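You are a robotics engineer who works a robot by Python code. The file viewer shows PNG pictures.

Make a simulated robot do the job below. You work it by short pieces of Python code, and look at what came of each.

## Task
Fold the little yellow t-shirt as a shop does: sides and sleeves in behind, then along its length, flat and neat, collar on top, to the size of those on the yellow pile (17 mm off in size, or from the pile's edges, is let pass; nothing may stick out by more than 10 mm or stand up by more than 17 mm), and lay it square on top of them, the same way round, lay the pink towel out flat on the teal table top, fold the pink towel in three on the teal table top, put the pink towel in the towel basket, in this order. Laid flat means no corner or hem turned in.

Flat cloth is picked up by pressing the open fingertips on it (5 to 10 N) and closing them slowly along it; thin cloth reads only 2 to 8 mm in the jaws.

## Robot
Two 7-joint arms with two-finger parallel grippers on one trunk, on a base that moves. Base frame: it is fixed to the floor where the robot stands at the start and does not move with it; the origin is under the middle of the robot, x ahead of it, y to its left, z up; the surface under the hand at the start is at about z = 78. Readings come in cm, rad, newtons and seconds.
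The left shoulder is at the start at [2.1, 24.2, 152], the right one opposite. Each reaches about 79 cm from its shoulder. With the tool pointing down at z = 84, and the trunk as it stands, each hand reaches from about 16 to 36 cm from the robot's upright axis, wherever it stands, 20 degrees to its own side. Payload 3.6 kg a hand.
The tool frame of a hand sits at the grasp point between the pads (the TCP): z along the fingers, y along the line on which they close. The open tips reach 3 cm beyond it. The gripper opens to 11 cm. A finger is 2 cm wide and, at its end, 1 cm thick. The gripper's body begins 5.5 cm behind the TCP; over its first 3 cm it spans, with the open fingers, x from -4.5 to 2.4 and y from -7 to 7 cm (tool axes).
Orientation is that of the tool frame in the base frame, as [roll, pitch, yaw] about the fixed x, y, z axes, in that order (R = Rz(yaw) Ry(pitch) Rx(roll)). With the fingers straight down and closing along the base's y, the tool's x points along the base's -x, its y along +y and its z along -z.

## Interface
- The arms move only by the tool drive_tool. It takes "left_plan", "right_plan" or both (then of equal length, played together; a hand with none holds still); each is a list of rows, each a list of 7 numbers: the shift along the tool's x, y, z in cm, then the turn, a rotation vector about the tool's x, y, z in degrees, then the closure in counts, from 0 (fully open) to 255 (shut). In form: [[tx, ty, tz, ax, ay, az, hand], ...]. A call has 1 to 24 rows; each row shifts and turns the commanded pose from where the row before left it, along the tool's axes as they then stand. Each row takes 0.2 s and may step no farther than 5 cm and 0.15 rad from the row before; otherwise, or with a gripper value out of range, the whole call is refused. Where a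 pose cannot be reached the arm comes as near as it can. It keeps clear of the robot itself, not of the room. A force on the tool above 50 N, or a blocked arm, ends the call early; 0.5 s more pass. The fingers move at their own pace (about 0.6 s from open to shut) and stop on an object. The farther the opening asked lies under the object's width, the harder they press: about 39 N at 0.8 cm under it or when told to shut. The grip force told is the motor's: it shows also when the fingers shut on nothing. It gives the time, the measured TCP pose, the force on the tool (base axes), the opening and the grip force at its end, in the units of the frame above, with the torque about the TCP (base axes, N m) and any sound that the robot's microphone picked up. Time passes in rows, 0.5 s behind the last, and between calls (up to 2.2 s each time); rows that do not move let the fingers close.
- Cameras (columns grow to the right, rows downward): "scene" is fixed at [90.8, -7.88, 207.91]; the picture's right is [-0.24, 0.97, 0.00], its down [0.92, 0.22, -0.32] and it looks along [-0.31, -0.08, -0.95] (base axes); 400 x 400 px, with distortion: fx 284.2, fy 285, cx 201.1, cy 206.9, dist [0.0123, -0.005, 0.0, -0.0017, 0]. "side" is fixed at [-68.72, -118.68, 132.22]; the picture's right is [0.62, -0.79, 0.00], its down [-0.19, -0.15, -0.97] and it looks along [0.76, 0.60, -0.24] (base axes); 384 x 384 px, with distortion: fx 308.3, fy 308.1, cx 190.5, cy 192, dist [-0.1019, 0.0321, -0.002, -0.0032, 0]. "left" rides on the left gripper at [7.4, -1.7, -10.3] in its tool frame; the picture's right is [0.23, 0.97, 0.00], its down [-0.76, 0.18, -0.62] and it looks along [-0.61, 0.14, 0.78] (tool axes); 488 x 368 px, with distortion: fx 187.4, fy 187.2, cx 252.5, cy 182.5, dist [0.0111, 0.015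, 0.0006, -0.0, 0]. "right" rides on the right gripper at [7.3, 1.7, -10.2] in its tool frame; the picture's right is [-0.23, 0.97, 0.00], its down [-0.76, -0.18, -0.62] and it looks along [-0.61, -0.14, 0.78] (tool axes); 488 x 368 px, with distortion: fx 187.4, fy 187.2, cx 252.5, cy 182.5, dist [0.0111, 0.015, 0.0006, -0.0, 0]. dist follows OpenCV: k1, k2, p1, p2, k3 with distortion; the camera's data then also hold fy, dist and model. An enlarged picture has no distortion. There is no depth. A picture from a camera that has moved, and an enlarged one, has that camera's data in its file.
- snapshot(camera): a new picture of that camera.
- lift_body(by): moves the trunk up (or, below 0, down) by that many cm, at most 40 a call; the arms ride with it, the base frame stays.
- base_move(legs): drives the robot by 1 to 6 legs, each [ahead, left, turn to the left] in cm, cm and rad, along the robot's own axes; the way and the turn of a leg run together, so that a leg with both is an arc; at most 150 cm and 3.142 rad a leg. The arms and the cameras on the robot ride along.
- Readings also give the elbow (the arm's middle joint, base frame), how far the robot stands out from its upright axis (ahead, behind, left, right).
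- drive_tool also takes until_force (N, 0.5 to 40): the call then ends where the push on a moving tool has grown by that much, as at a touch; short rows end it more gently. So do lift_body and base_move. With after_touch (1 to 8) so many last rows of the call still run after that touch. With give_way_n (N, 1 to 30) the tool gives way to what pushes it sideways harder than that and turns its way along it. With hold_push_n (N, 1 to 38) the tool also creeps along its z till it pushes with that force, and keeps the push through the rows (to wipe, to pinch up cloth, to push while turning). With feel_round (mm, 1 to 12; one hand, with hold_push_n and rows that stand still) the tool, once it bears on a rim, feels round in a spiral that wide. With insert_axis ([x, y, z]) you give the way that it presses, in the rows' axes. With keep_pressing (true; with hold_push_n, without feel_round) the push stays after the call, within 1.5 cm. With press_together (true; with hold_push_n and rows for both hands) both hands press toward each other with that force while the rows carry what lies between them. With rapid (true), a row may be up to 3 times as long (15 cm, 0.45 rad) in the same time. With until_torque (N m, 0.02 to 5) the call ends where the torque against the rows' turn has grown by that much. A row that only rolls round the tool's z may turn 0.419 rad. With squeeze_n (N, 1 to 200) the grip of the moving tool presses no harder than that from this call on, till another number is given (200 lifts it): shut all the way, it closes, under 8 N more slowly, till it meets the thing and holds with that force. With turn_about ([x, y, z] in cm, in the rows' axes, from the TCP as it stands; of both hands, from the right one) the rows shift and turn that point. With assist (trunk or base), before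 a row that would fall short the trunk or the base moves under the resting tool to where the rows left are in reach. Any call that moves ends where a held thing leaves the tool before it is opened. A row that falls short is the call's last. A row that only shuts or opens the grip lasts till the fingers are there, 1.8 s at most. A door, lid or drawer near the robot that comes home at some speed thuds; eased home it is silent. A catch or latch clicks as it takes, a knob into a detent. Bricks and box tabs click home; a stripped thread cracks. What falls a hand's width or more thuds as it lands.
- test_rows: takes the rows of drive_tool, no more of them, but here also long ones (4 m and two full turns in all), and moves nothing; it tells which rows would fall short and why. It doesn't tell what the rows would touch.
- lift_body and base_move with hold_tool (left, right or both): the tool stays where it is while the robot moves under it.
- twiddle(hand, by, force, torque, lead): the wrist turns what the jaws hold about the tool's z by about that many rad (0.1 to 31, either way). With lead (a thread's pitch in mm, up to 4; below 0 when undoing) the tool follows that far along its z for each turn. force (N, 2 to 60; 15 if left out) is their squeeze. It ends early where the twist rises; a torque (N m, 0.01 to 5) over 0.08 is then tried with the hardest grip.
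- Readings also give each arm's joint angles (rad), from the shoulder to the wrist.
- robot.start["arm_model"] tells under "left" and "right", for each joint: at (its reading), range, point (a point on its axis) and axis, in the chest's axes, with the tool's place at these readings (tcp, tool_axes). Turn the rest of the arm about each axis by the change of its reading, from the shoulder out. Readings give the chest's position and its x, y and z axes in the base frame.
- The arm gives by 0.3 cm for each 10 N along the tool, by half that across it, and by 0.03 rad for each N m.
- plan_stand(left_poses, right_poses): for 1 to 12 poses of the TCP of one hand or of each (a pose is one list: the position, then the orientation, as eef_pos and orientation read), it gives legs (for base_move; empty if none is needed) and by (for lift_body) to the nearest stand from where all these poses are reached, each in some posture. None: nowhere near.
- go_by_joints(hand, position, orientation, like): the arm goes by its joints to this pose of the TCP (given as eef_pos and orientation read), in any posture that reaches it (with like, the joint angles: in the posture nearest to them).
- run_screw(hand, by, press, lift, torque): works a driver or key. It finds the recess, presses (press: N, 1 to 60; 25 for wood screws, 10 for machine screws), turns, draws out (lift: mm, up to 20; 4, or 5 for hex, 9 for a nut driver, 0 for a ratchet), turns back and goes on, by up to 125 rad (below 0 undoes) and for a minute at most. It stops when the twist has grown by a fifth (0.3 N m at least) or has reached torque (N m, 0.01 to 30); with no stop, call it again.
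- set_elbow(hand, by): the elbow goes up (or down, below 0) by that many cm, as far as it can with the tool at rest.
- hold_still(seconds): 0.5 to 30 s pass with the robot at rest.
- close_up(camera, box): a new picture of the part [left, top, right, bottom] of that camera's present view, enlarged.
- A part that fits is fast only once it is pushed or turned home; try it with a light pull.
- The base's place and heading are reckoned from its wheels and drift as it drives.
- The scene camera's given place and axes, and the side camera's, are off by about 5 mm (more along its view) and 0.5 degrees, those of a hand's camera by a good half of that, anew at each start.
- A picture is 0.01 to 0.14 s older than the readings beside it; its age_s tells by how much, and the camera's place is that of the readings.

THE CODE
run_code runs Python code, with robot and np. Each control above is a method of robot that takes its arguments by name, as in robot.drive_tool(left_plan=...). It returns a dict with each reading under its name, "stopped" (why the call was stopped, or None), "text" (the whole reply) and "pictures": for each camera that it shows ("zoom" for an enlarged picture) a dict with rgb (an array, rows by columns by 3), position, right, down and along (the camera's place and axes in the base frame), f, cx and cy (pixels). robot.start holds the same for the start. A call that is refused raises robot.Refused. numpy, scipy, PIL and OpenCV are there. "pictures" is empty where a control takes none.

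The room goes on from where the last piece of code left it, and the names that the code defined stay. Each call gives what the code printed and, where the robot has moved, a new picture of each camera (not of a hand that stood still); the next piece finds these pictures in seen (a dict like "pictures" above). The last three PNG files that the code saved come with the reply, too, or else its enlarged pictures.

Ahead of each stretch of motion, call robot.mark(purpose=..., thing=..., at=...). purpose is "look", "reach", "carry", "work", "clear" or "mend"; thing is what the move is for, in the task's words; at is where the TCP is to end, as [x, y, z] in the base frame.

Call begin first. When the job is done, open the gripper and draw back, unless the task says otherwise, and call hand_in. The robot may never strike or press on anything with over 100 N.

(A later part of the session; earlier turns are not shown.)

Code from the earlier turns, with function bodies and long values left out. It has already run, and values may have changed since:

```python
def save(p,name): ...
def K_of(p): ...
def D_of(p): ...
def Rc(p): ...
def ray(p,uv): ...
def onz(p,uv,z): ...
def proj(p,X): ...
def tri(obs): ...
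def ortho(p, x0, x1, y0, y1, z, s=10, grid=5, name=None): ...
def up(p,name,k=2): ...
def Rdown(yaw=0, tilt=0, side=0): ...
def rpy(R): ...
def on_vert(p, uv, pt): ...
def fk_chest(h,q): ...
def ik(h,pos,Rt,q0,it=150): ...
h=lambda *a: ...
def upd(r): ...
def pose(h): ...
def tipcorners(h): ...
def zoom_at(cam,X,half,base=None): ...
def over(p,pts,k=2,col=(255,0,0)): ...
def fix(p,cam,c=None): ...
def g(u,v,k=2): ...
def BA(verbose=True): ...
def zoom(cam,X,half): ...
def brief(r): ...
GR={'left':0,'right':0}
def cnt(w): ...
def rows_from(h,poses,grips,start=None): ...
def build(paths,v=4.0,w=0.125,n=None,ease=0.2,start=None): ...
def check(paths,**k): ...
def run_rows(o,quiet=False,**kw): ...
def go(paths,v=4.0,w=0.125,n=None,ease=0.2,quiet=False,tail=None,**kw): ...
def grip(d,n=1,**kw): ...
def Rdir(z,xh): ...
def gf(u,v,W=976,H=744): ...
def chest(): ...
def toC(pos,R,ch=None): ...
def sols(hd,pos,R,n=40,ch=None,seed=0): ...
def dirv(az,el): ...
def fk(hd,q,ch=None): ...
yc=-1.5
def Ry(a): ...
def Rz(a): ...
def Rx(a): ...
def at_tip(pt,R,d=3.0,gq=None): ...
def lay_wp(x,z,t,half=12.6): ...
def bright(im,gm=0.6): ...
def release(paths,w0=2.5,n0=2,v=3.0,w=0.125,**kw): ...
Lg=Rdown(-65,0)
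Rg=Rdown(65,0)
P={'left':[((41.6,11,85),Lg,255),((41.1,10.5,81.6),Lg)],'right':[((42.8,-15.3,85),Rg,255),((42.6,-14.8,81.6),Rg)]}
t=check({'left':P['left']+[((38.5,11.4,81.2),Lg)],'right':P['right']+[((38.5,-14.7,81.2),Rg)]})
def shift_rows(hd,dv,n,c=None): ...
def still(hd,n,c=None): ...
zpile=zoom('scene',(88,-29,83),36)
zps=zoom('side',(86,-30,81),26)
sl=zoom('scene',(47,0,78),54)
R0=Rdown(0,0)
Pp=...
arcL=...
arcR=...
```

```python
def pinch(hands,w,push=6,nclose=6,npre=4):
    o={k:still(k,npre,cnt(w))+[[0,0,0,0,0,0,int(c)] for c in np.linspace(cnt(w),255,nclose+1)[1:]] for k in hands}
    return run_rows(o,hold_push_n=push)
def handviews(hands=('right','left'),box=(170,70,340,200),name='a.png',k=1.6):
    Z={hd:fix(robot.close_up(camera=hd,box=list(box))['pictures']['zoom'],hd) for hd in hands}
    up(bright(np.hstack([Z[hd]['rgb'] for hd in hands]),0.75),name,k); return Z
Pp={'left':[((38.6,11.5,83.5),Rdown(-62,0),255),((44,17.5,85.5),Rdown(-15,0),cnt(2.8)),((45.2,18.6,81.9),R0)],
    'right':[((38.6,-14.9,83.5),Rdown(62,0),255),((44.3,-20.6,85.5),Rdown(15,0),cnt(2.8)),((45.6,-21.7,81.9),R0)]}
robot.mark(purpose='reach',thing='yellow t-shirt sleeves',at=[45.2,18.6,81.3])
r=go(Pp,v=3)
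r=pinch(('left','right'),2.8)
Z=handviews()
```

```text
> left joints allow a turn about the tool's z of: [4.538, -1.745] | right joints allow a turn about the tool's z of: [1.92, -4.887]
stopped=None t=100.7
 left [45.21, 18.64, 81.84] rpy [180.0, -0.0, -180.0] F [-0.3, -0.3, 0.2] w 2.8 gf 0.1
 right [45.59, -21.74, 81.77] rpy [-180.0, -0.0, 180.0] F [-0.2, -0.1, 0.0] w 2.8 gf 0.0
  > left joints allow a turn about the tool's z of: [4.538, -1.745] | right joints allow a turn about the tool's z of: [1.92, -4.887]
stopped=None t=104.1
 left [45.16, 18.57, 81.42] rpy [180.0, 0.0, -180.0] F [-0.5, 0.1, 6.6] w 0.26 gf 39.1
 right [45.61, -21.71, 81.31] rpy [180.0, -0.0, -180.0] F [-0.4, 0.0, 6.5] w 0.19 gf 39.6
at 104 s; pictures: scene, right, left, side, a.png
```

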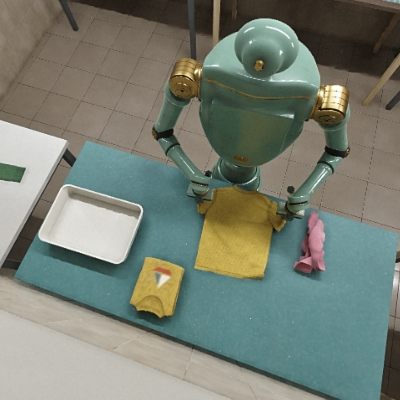

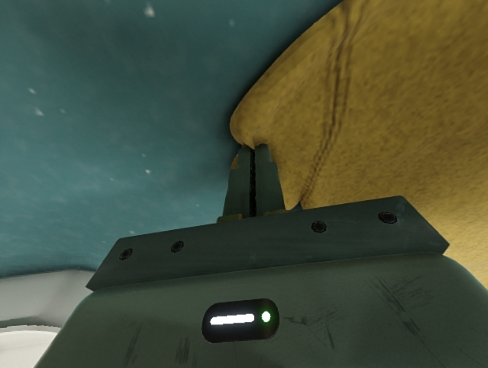

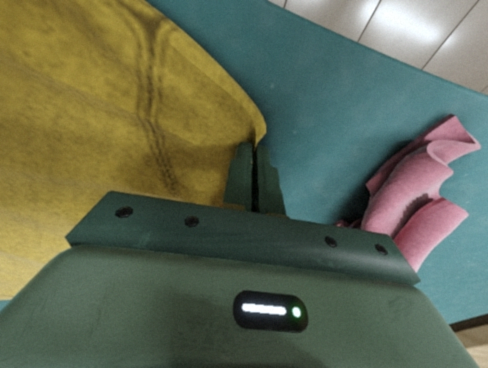

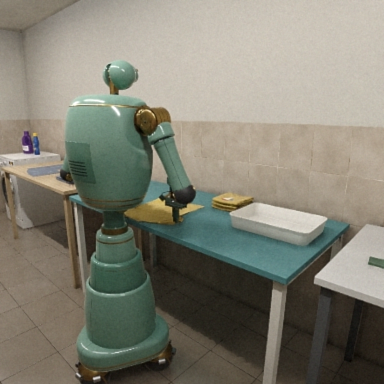

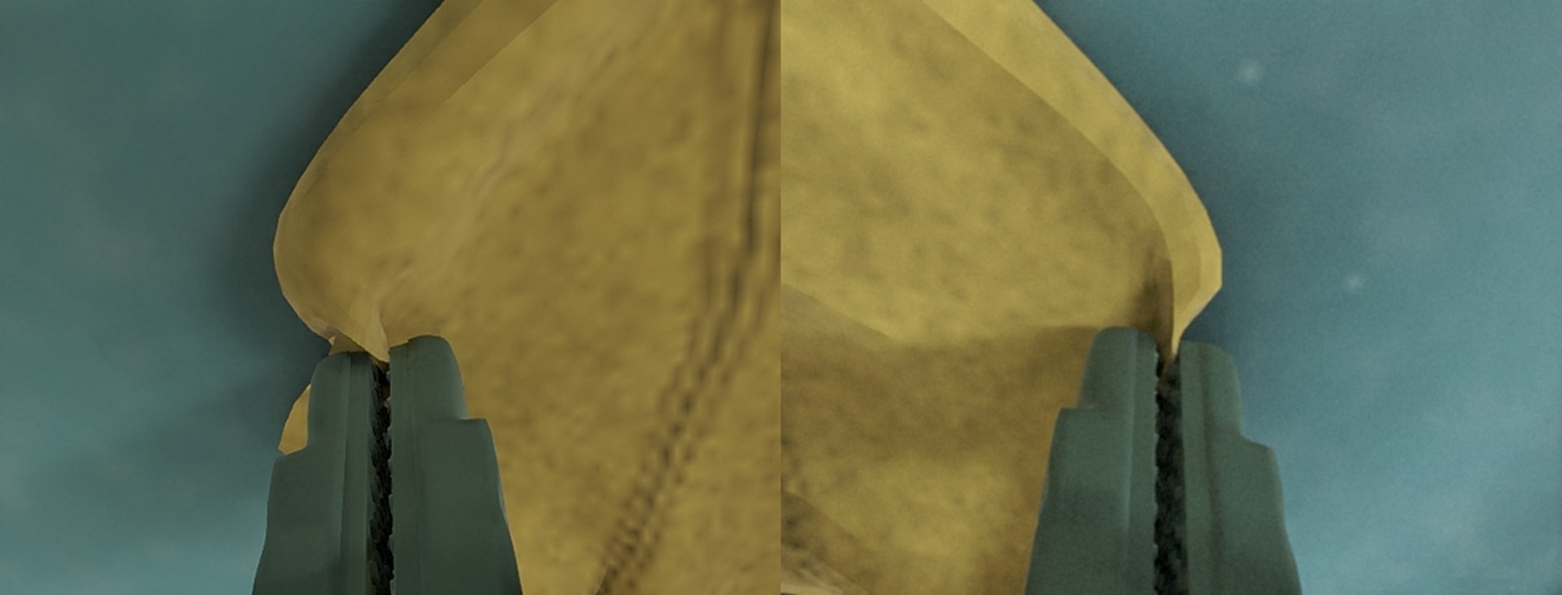

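```python
pr=pose('right')[0]+np.array([0,0,0.4])
P={'left':arcL,'right':[(pr,R0)]*5}
robot.mark(purpose='work',thing='yellow t-shirt left sleeve',at=[45.2,-2.8,82.4])
r=go(P,v=2.2)
b=zoom('scene',(58,yc,78),68); ortho(b,30,84,-28,26,78.5,s=17,name='b.png')
zL=fix(robot.close_up(camera='left',box=[200,0,488,218])['pictures']['zoom'],'left'); up(bright(zL['rgb'],.75),'a.png',2)
```

```text
> left joints allow a turn about the tool's z of: [5.236, -0.698] | right joints allow a turn about the tool's z of: [1.92, -4.887]
stopped=None t=107.6
 left [45.23, -2.75, 82.2] rpy [170.0, -0.0, 180.0] F [0.1, -0.2, 0.3] w 0.26 gf 39.1
 right [45.58, -21.72, 81.47] rpy [180.0, 0.0, 180.0] F [-0.3, 0.1, 1.1] w 0.19 gf 39.2
at 108 s; pictures: scene, left, side, b.png, a.png
```

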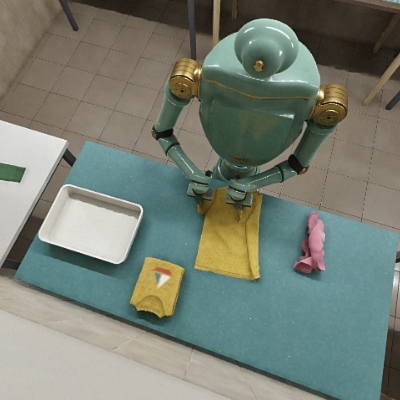

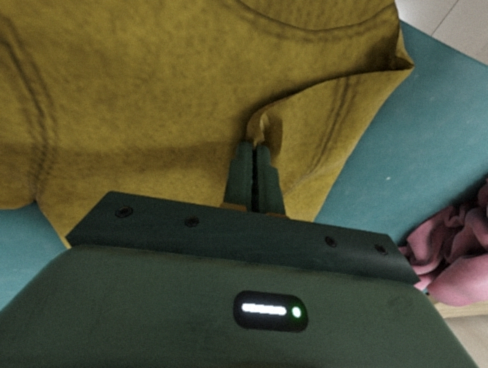

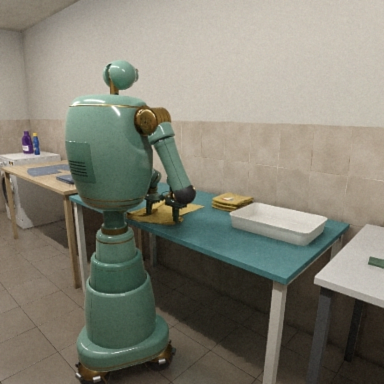

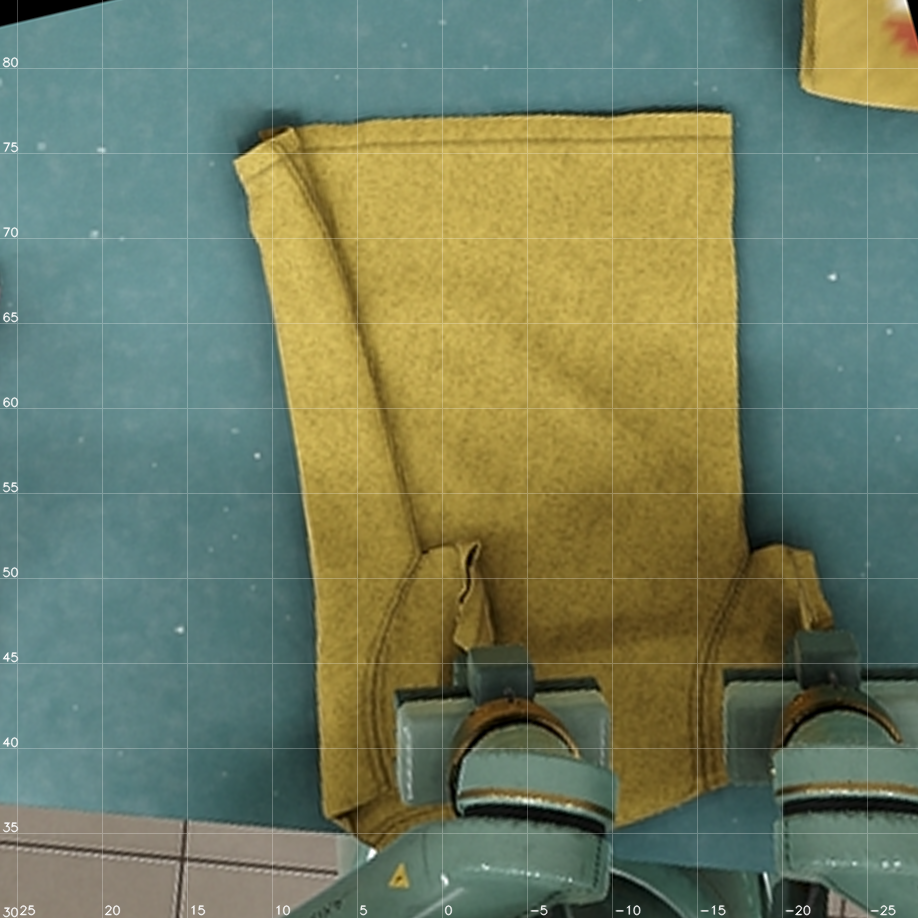

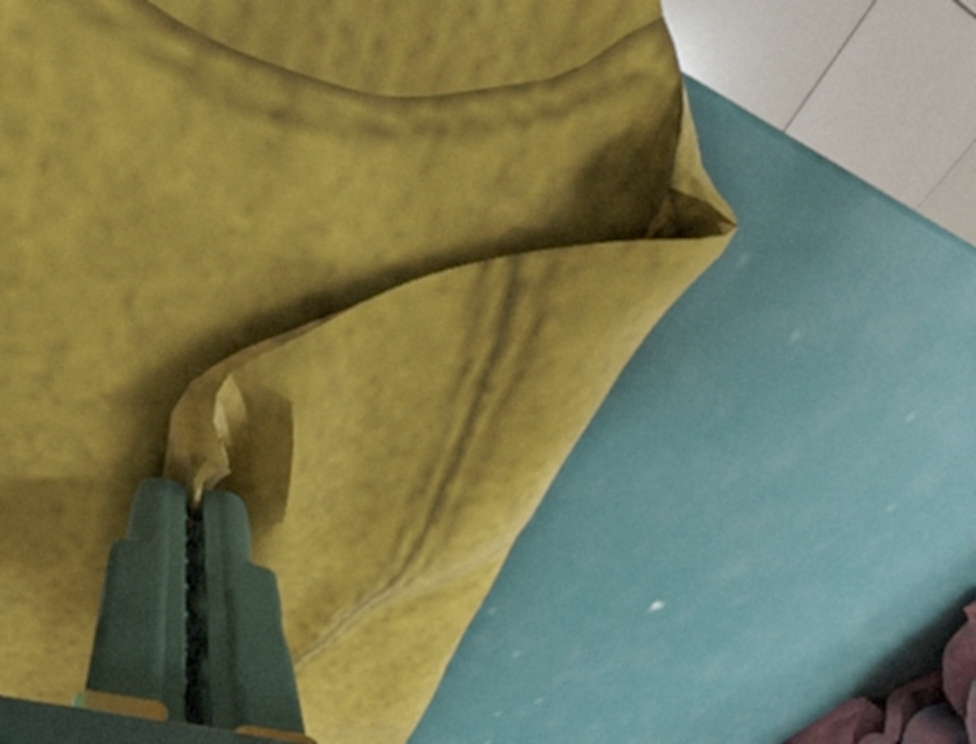

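```python
o1=build({'left':[((45.2,-2.9,82.15),Rdown(0,0,4),cnt(2.2))]},n=3)
path=[((45.4,-6.3,82.15),R0),((46,-7,85),R0),((56,4,90),Rdown(0,8)),((63,14,91),Rdown(0,14))]
o2=build({'left':path},start={'left':(np.array((45.2,-2.9,82.15)),Rdown(0,0,4))},v=2.6)
for row in o2['left']: row[6]=cnt(2.2)
o={'left':o1['left']+o2['left']}
t=robot.test_rows(left_plan=o['left'])['text']; print(len(o['left']),t)
if 'short' not in t:
    robot.mark(purpose='clear',thing='yellow t-shirt left sleeve',at=[63,14,91])
    r=run_rows(o)
    b=zoom('scene',(58,yc,78),68); ortho(b,30,84,-28,26,78.5,s=17,name='b.png')
    b=zoom('scene',(44,0,78),30); ortho(b,31,57,-14,12,79,s=36,grid=2,name='c.png')
    a=zoom('side',(46,-3,80),22); up(a,'a.png',2)
```

```text
20 every row is in reach
  > left joints allow a turn about the tool's z of: [4.538, -2.269]
stopped=None t=112.1
 left [63.01, 14.06, 90.87] rpy [180.0, 14.0, -180.0] F [0.1, -0.4, 0.0] w 2.26 gf 0.1
 right [45.58, -21.7, 81.47] rpy [180.0, 0.0, 180.0] F [-0.2, 0.0, 1.0] w 0.19 gf 38.8
at 112 s; pictures: scene, left, side, b.png, c.png, a.png
```

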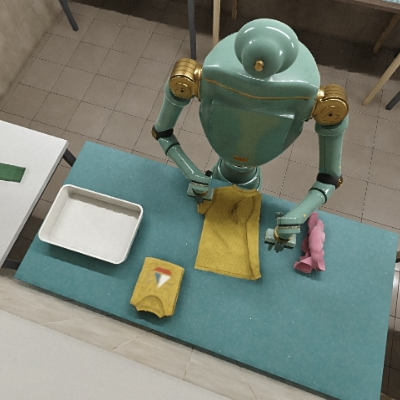

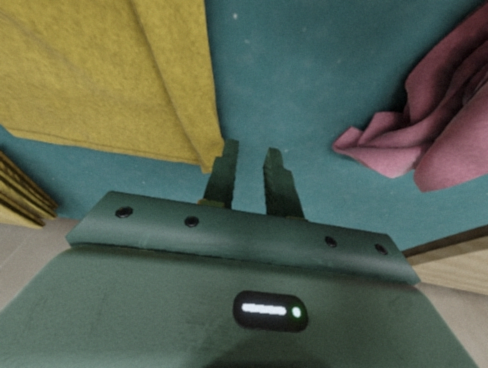

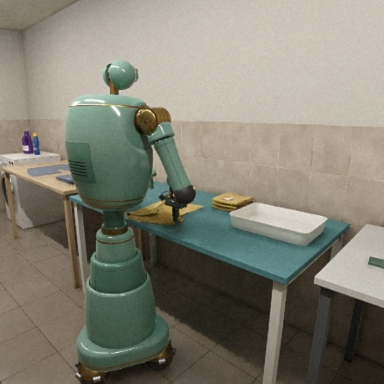

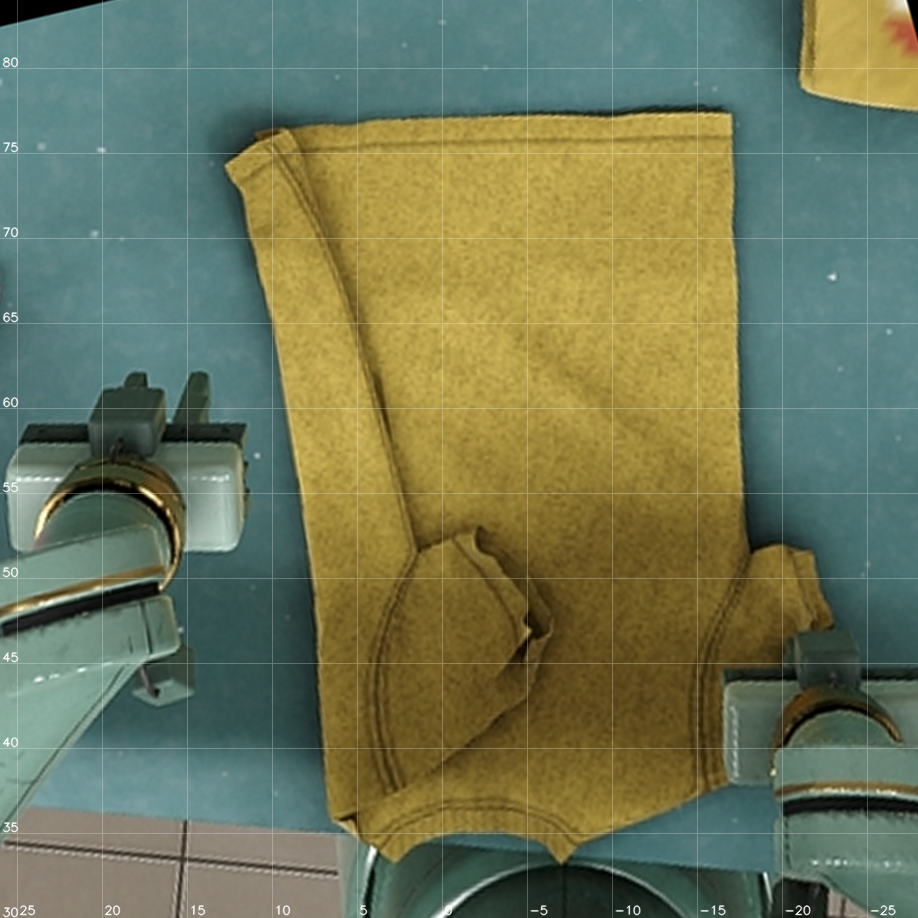

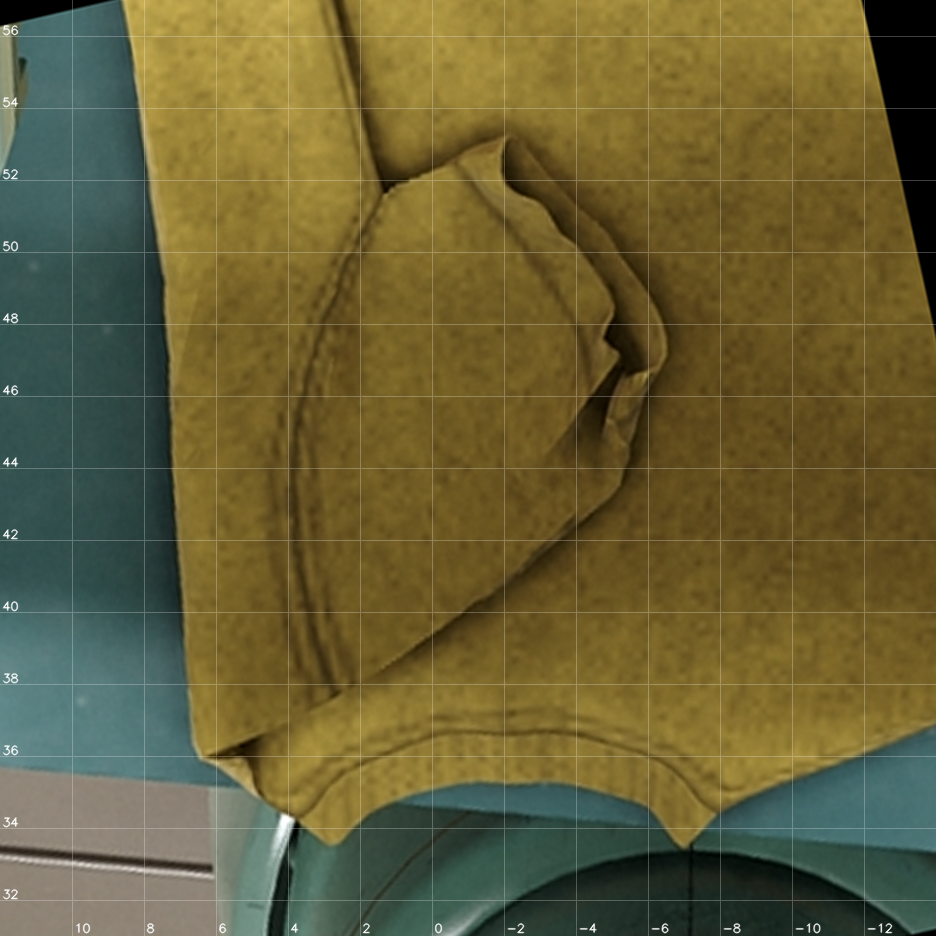

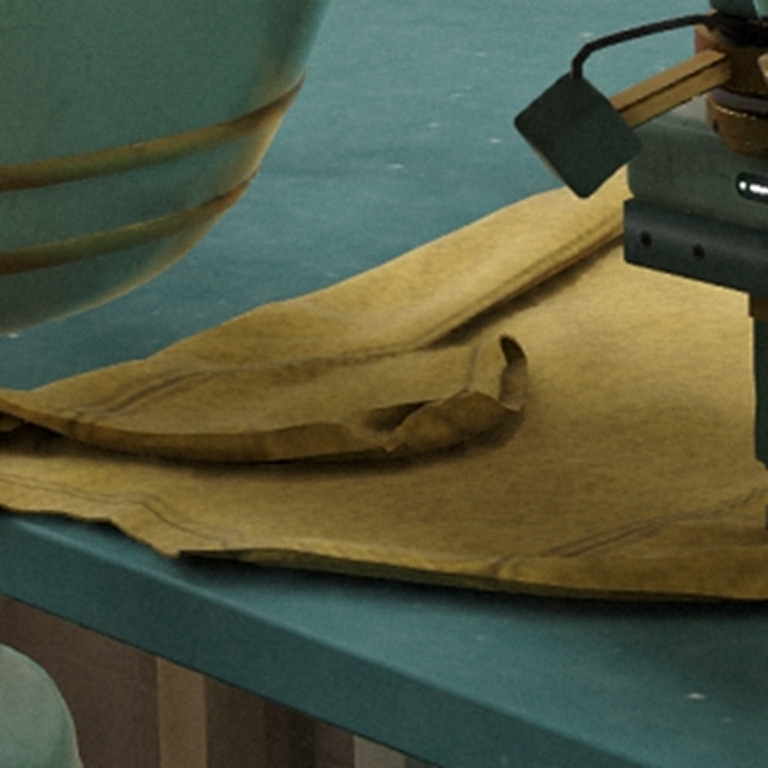

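```python
arcR=[((45.6,-20.1,85),R0),((45.6,-15.7,88.3),R0),((45.6,-9.4,89.3),Rdown(0,0,-4)),((45.6,-3.8,86.3),Rdown(0,0,-8)),((45.6,-0.8,82.9),Rdown(0,0,-10))]
robot.mark(purpose='work',thing='yellow t-shirt right sleeve',at=[45.6,-0.8,82.9])
r=go({'right':arcR},v=2.2)
b=zoom('scene',(58,yc,78),68); ortho(b,30,84,-28,26,78.7,s=17,name='b.png')
zR=fix(robot.close_up(camera='right',box=[30,0,318,218])['pictures']['zoom'],'right'); up(bright(zR['rgb'],.75),'a.png',2)
```

```text
> right joints allow a turn about the tool's z of: [0.175, -5.236]
stopped=None t=115.7
 left [63.0, 14.04, 90.88] rpy [180.0, 14.0, -180.0] F [0.2, -0.3, 0.1] w 2.26 gf 0.2
 right [45.57, -0.8, 82.83] rpy [-170.0, 0.0, -180.0] F [-0.1, 0.0, 0.0] w 0.19 gf 38.9
at 116 s; pictures: scene, right, side, b.png, a.png
```

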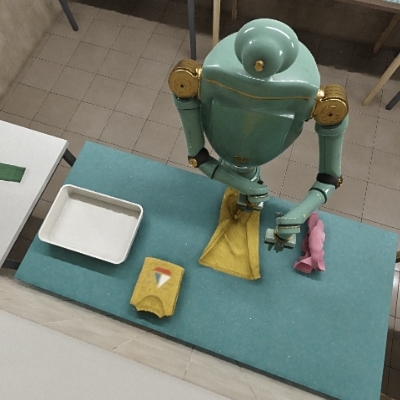

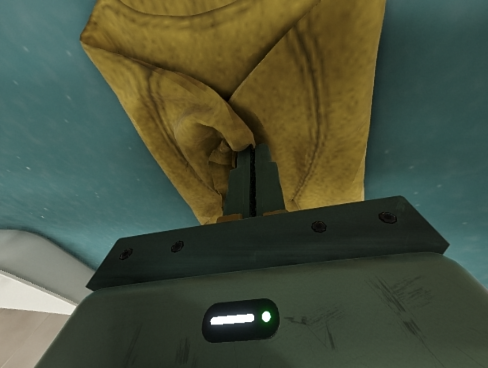

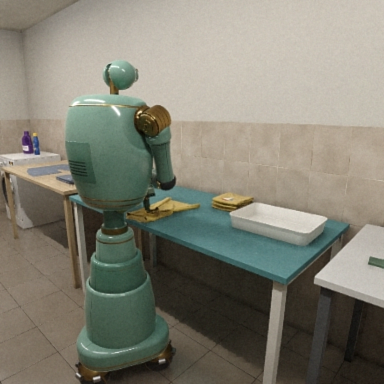

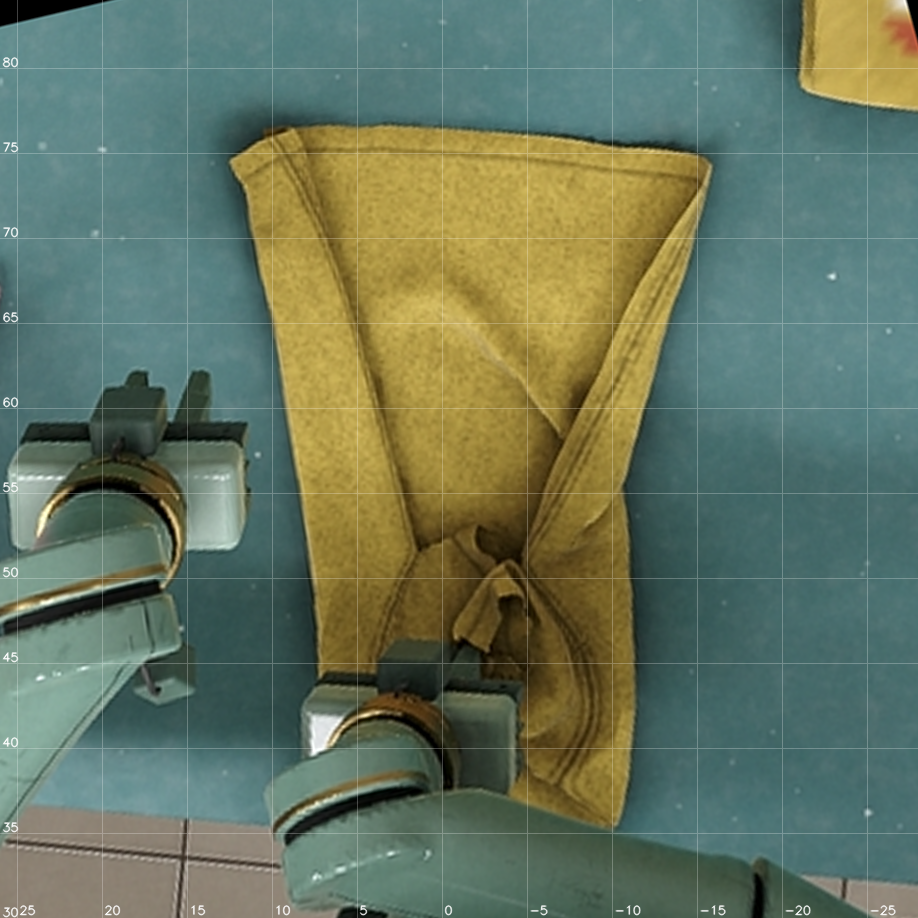

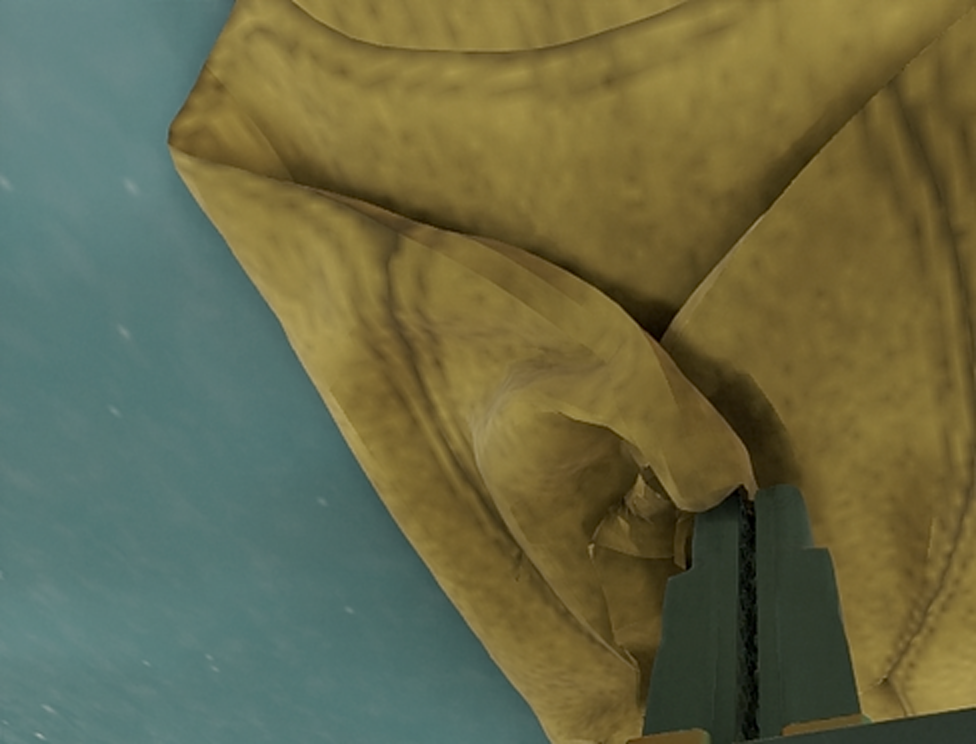

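```python
o1=build({'right':[((45.6,-0.9,82.7),Rdown(0,0,-5),cnt(2.2))]},n=3)
path=[((45.8,2.6,82.7),Rdown(0,0,-2)),((46,3,86),Rdown(3,0,-2)),((47,-6,91),Rdown(25,0)),((48,-15,92),Rdown(55,0))]
o2=build({'right':path},start={'right':(np.array((45.6,-0.9,82.7)),Rdown(0,0,-5))},v=2.8)
for row in o2['right']: row[6]=cnt(2.2)
o={'right':o1['right']+o2['right']}
t=robot.test_rows(right_plan=o['right'])['text']; print(len(o['right']),t)
if 'short' not in t:
    robot.mark(purpose='clear',thing='yellow t-shirt right sleeve',at=[48,-15,92])
    r=run_rows(o)
    b=zoom('scene',(58,yc,78),68); ortho(b,30,84,-28,26,78.7,s=17,name='b.png')
    b=zoom('scene',(44,-2,78),30); ortho(b,31,57,-15,11,79,s=36,grid=2,name='c.png')
    a=zoom('side',(50,-5,80),22); up(a,'a.png',2)
```

```text
16 every row is in reach
  > right joints allow a turn about the tool's z of: [1.745, -4.189]
stopped=None t=119.6
 left [63.0, 14.07, 90.9] rpy [180.0, 14.0, -180.0] F [0.0, -0.3, 0.1] w 2.26 gf 0.0
 right [47.97, -15.0, 92.07] rpy [180.0, -0.0, -125.0] F [-0.6, 0.1, 0.0] w 2.19 gf 0.1
at 120 s; pictures: scene, right, side, b.png, c.png, a.png
```

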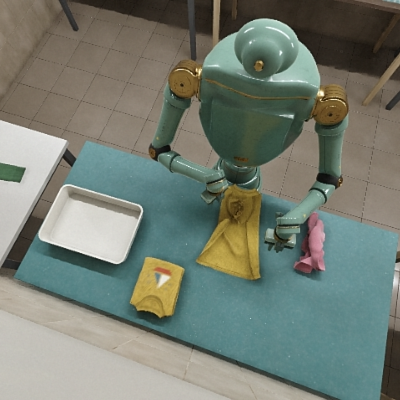

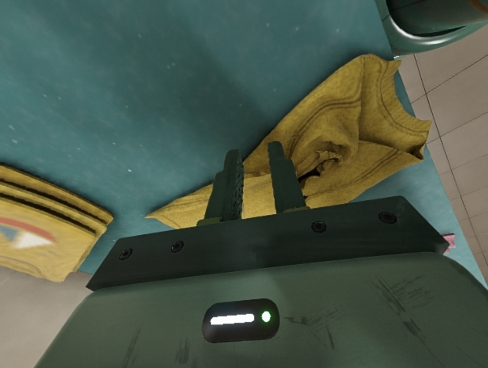

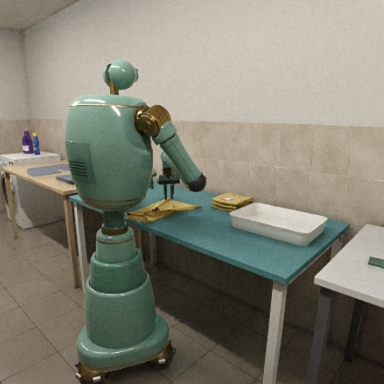

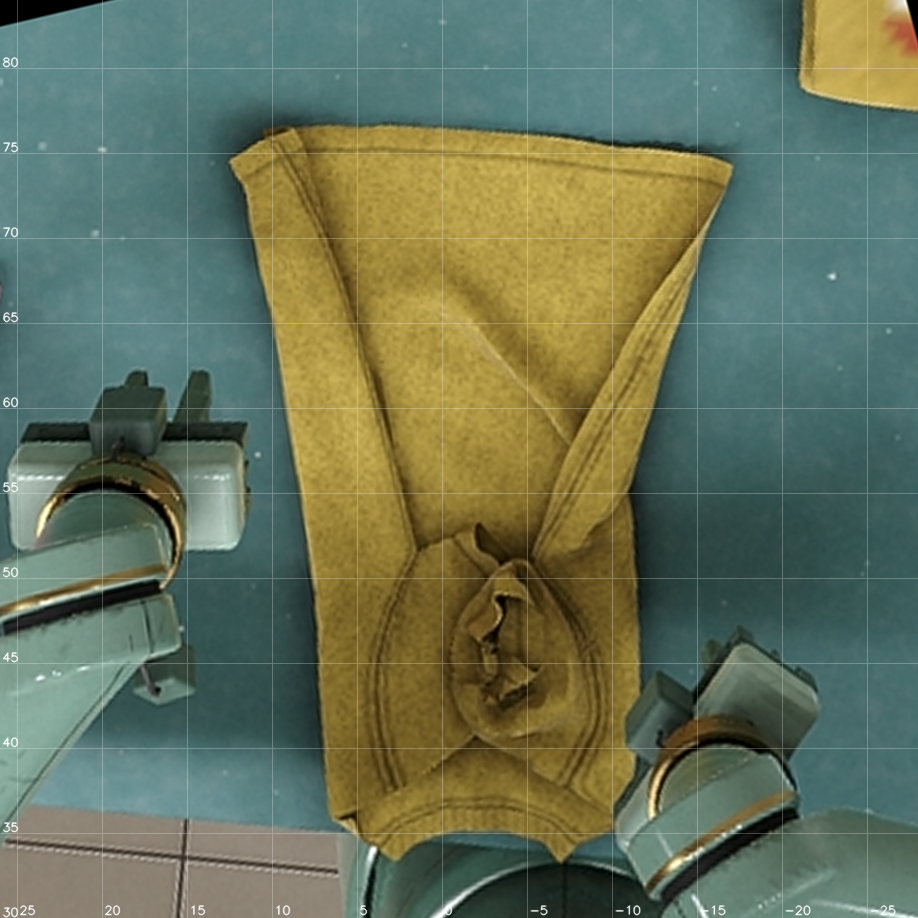

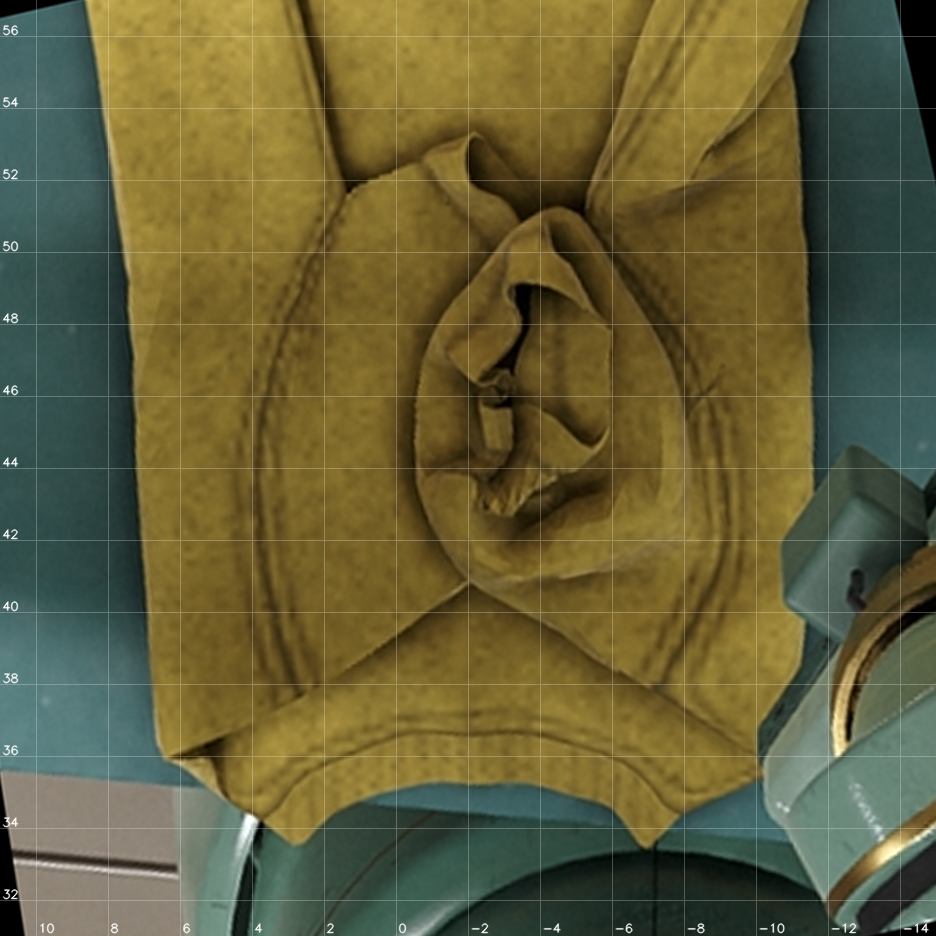

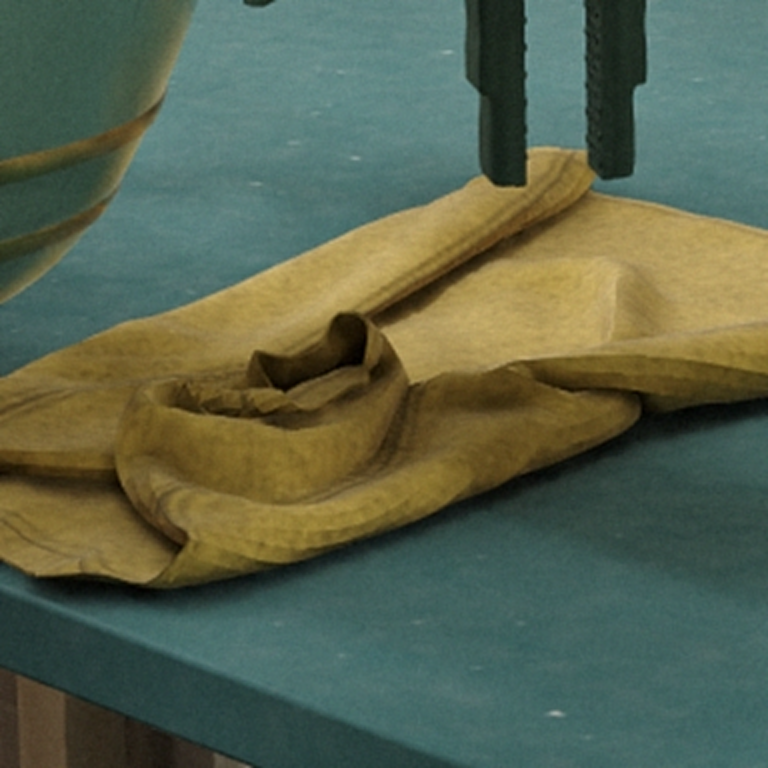

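```python
zR=zoom('right',(46,-4,81),36); up(bright(zR['rgb'],.7),'a.png',2)
b=zoom('scene',(46,-4,81),15); up(bright(b['rgb'],.7),'b.png',2)
a=zoom('side',(46,-4,81),11); up(bright(a['rgb'],.7),'c.png',2)
```

```text
at 120 s; pictures: a.png, b.png, c.png
```

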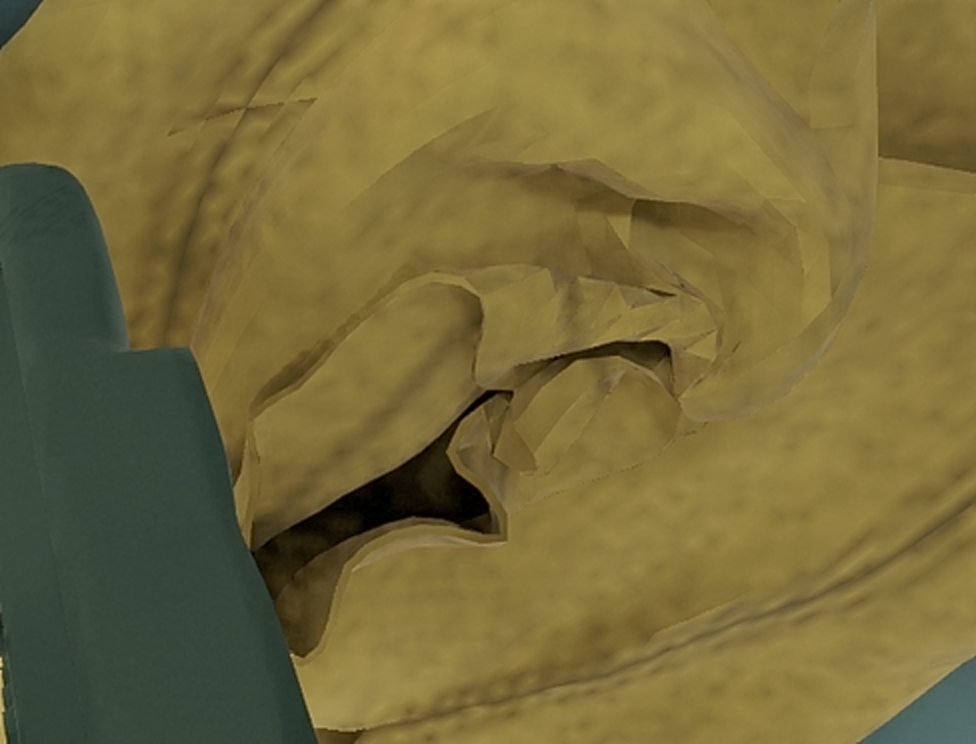

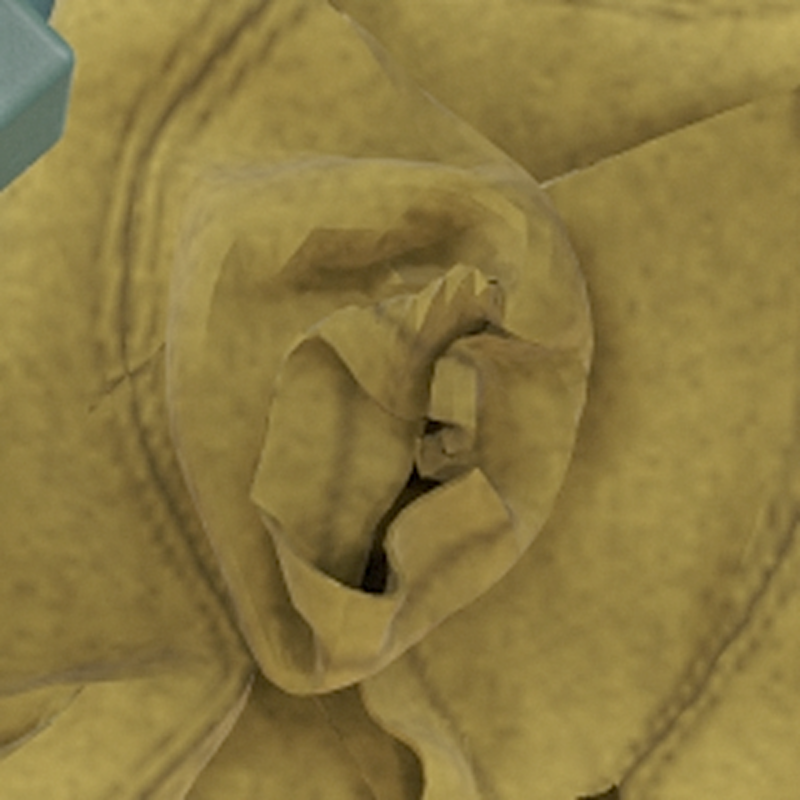

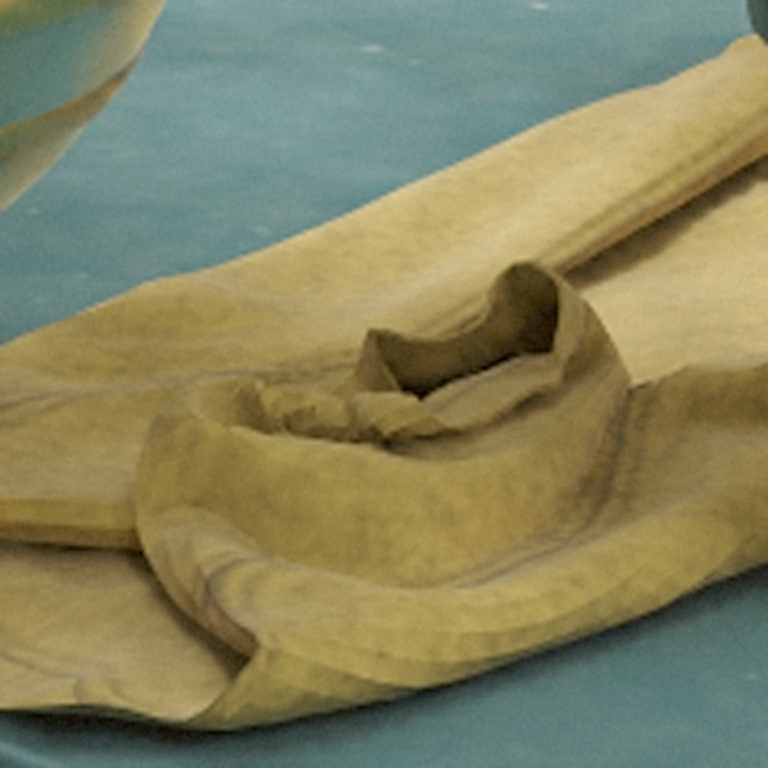

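```python
for nm,s_,r_,d_ in (('front far',(253,497),(252,415),(558,383)),('front near',(315,335),(462,278),(440,430)),('back',(478,468),(507,540),(368,330)),('underarm',(390,597),(300,657),(520,262)),('top corner',(465,268),(715,320),(258,382))):
    X,e=tri([(b,g(*s_)),(zR,g(*r_)),(a,g(*d_))]); X2,e2=tri([(b,g(*s_)),(zR,g(*r_))]); print(nm,X.round(2),np.round(e,2),X2.round(2))
```

```text
front far [48.47 -5.84 80.76] [0.12 0.2  0.14] [48.5  -5.92 81.14]
front near [45.39 -5.47 80.65] [0.19 0.27 0.33] [45.39 -5.5  81.18]
back [47.27 -2.12 81.41] [0.12 0.21 0.15] [47.32 -2.23 81.78]
underarm [50.19 -3.24 82.23] [0.08 0.18 0.13] [50.19 -3.28 82.48]
top corner [43.58 -3.01 81.42] [0.16 0.15 0.11] [43.66 -3.13 81.73]
at 120 s; pictures: none, as the robot has not moved
```

```python
P={'left':[((52,4,91),Rdown(0,5),cnt(4.0)),((45,-3.4,87),R0,cnt(4.7)),((44.8,-3.6,83.5),R0)],
   'right':[((55,-21,92),Rdown(30,6),cnt(2.8)),((60,-22,91.5),Rdown(10,12)),((62,-22,91),Rdown(5,14))]}
if 'short' not in check(P,v=3.2):
    robot.mark(purpose='mend',thing='yellow t-shirt right sleeve',at=[44.8,-3.6,83.5])
    r=go(P,v=3.2,tail={'left':[165,185,205,230,255,255],'right':[cnt(2.8)]*6})
    Z=handviews(('left',),box=(150,40,370,205),k=2)
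```

```text
12 rows: every row is in reach
  > left joints allow a turn about the tool's z of: [5.236, -1.047] | right joints allow a turn about the tool's z of: [2.094, -4.538]
stopped=None t=129.4
 left [44.82, -3.65, 83.49] rpy [-180.0, 0.0, 180.0] F [0.1, 0.0, 0.1] w 0.42 gf 11.5
 right [61.99, -21.95, 90.98] rpy [-179.0, 14.0, -175.0] F [-0.4, -0.1, 0.0] w 2.78 gf 0.1
at 129 s; pictures: scene, right, left, side, a.png
```

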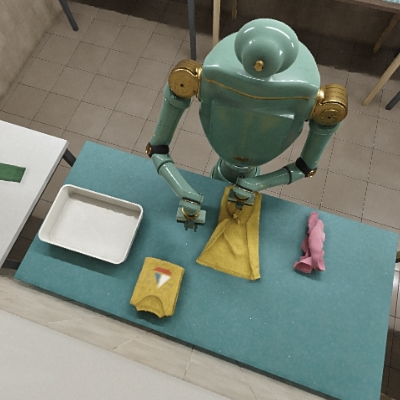

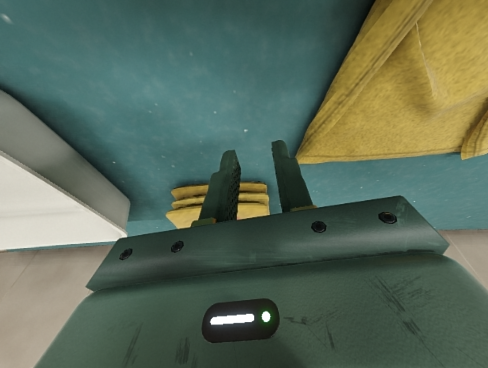

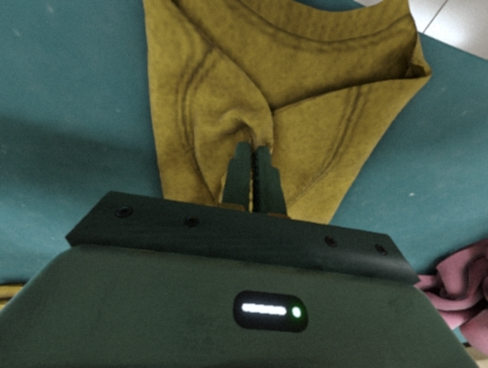

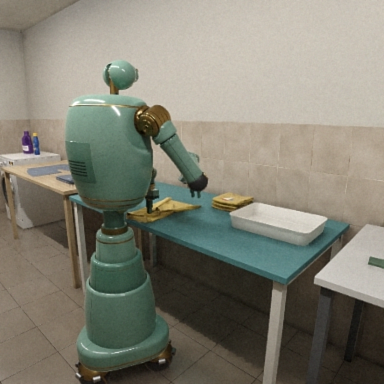

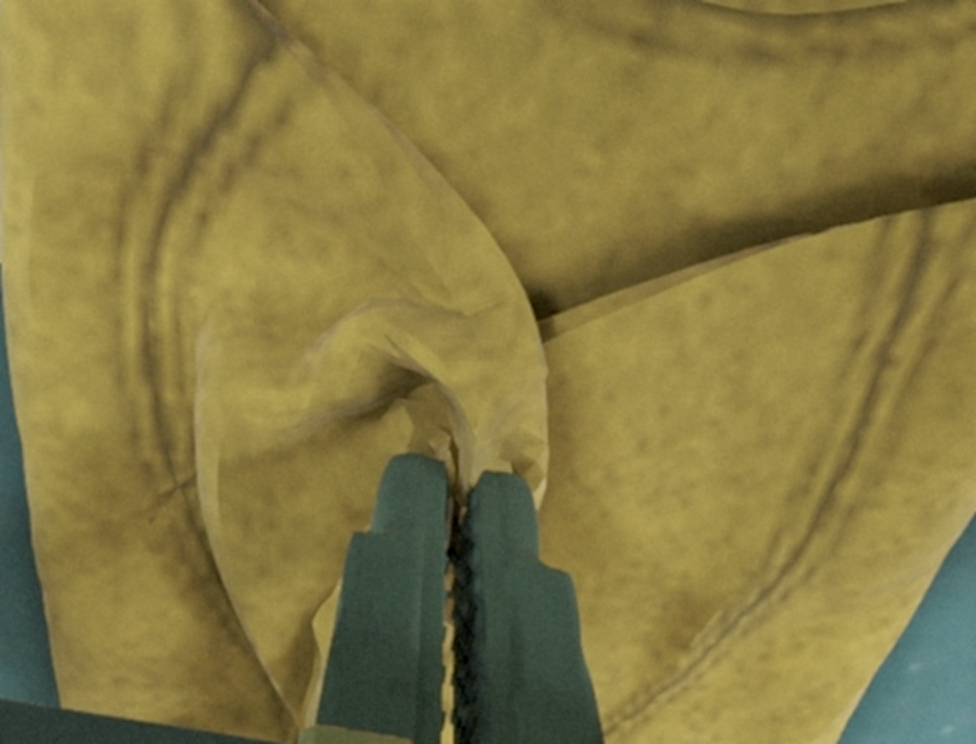

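```python
P={'left':[at_tip((45.3,-1.8,82.2),Rdown(0,0,-15)),at_tip((46,0.6,80.5),Rdown(0,0,-36))]}
if 'short' not in check(P,v=1.5,w=0.09):
    robot.mark(purpose='mend',thing='yellow t-shirt right sleeve',at=[46,2.4,83])
    r=go(P,v=1.5,w=0.09)
    Z=handviews(('left',),box=(110,20,370,215),k=2)
    b=zoom('scene',(44,-2,78),30); ortho(b,31,57,-15,11,79,s=36,grid=2,name='c.png')
    a=zoom('side',(46,-3,81),14); up(bright(a['rgb'],.7),'b.png',2)
```

```text
9 rows: every row is in reach
  > left joints allow a turn about the tool's z of: [4.189, -2.269]
stopped=None t=131.7
 left [45.99, 2.4, 82.99] rpy [-144.0, 0.0, -180.0] F [-0.2, 0.3, 0.1] w 0.4 gf 10.5
 right [62.0, -21.95, 90.98] rpy [-179.0, 14.0, -175.0] F [-0.4, 0.0, 0.1] w 2.78 gf 0.1
at 133 s; pictures: scene, left, side, a.png, c.png, b.png
```

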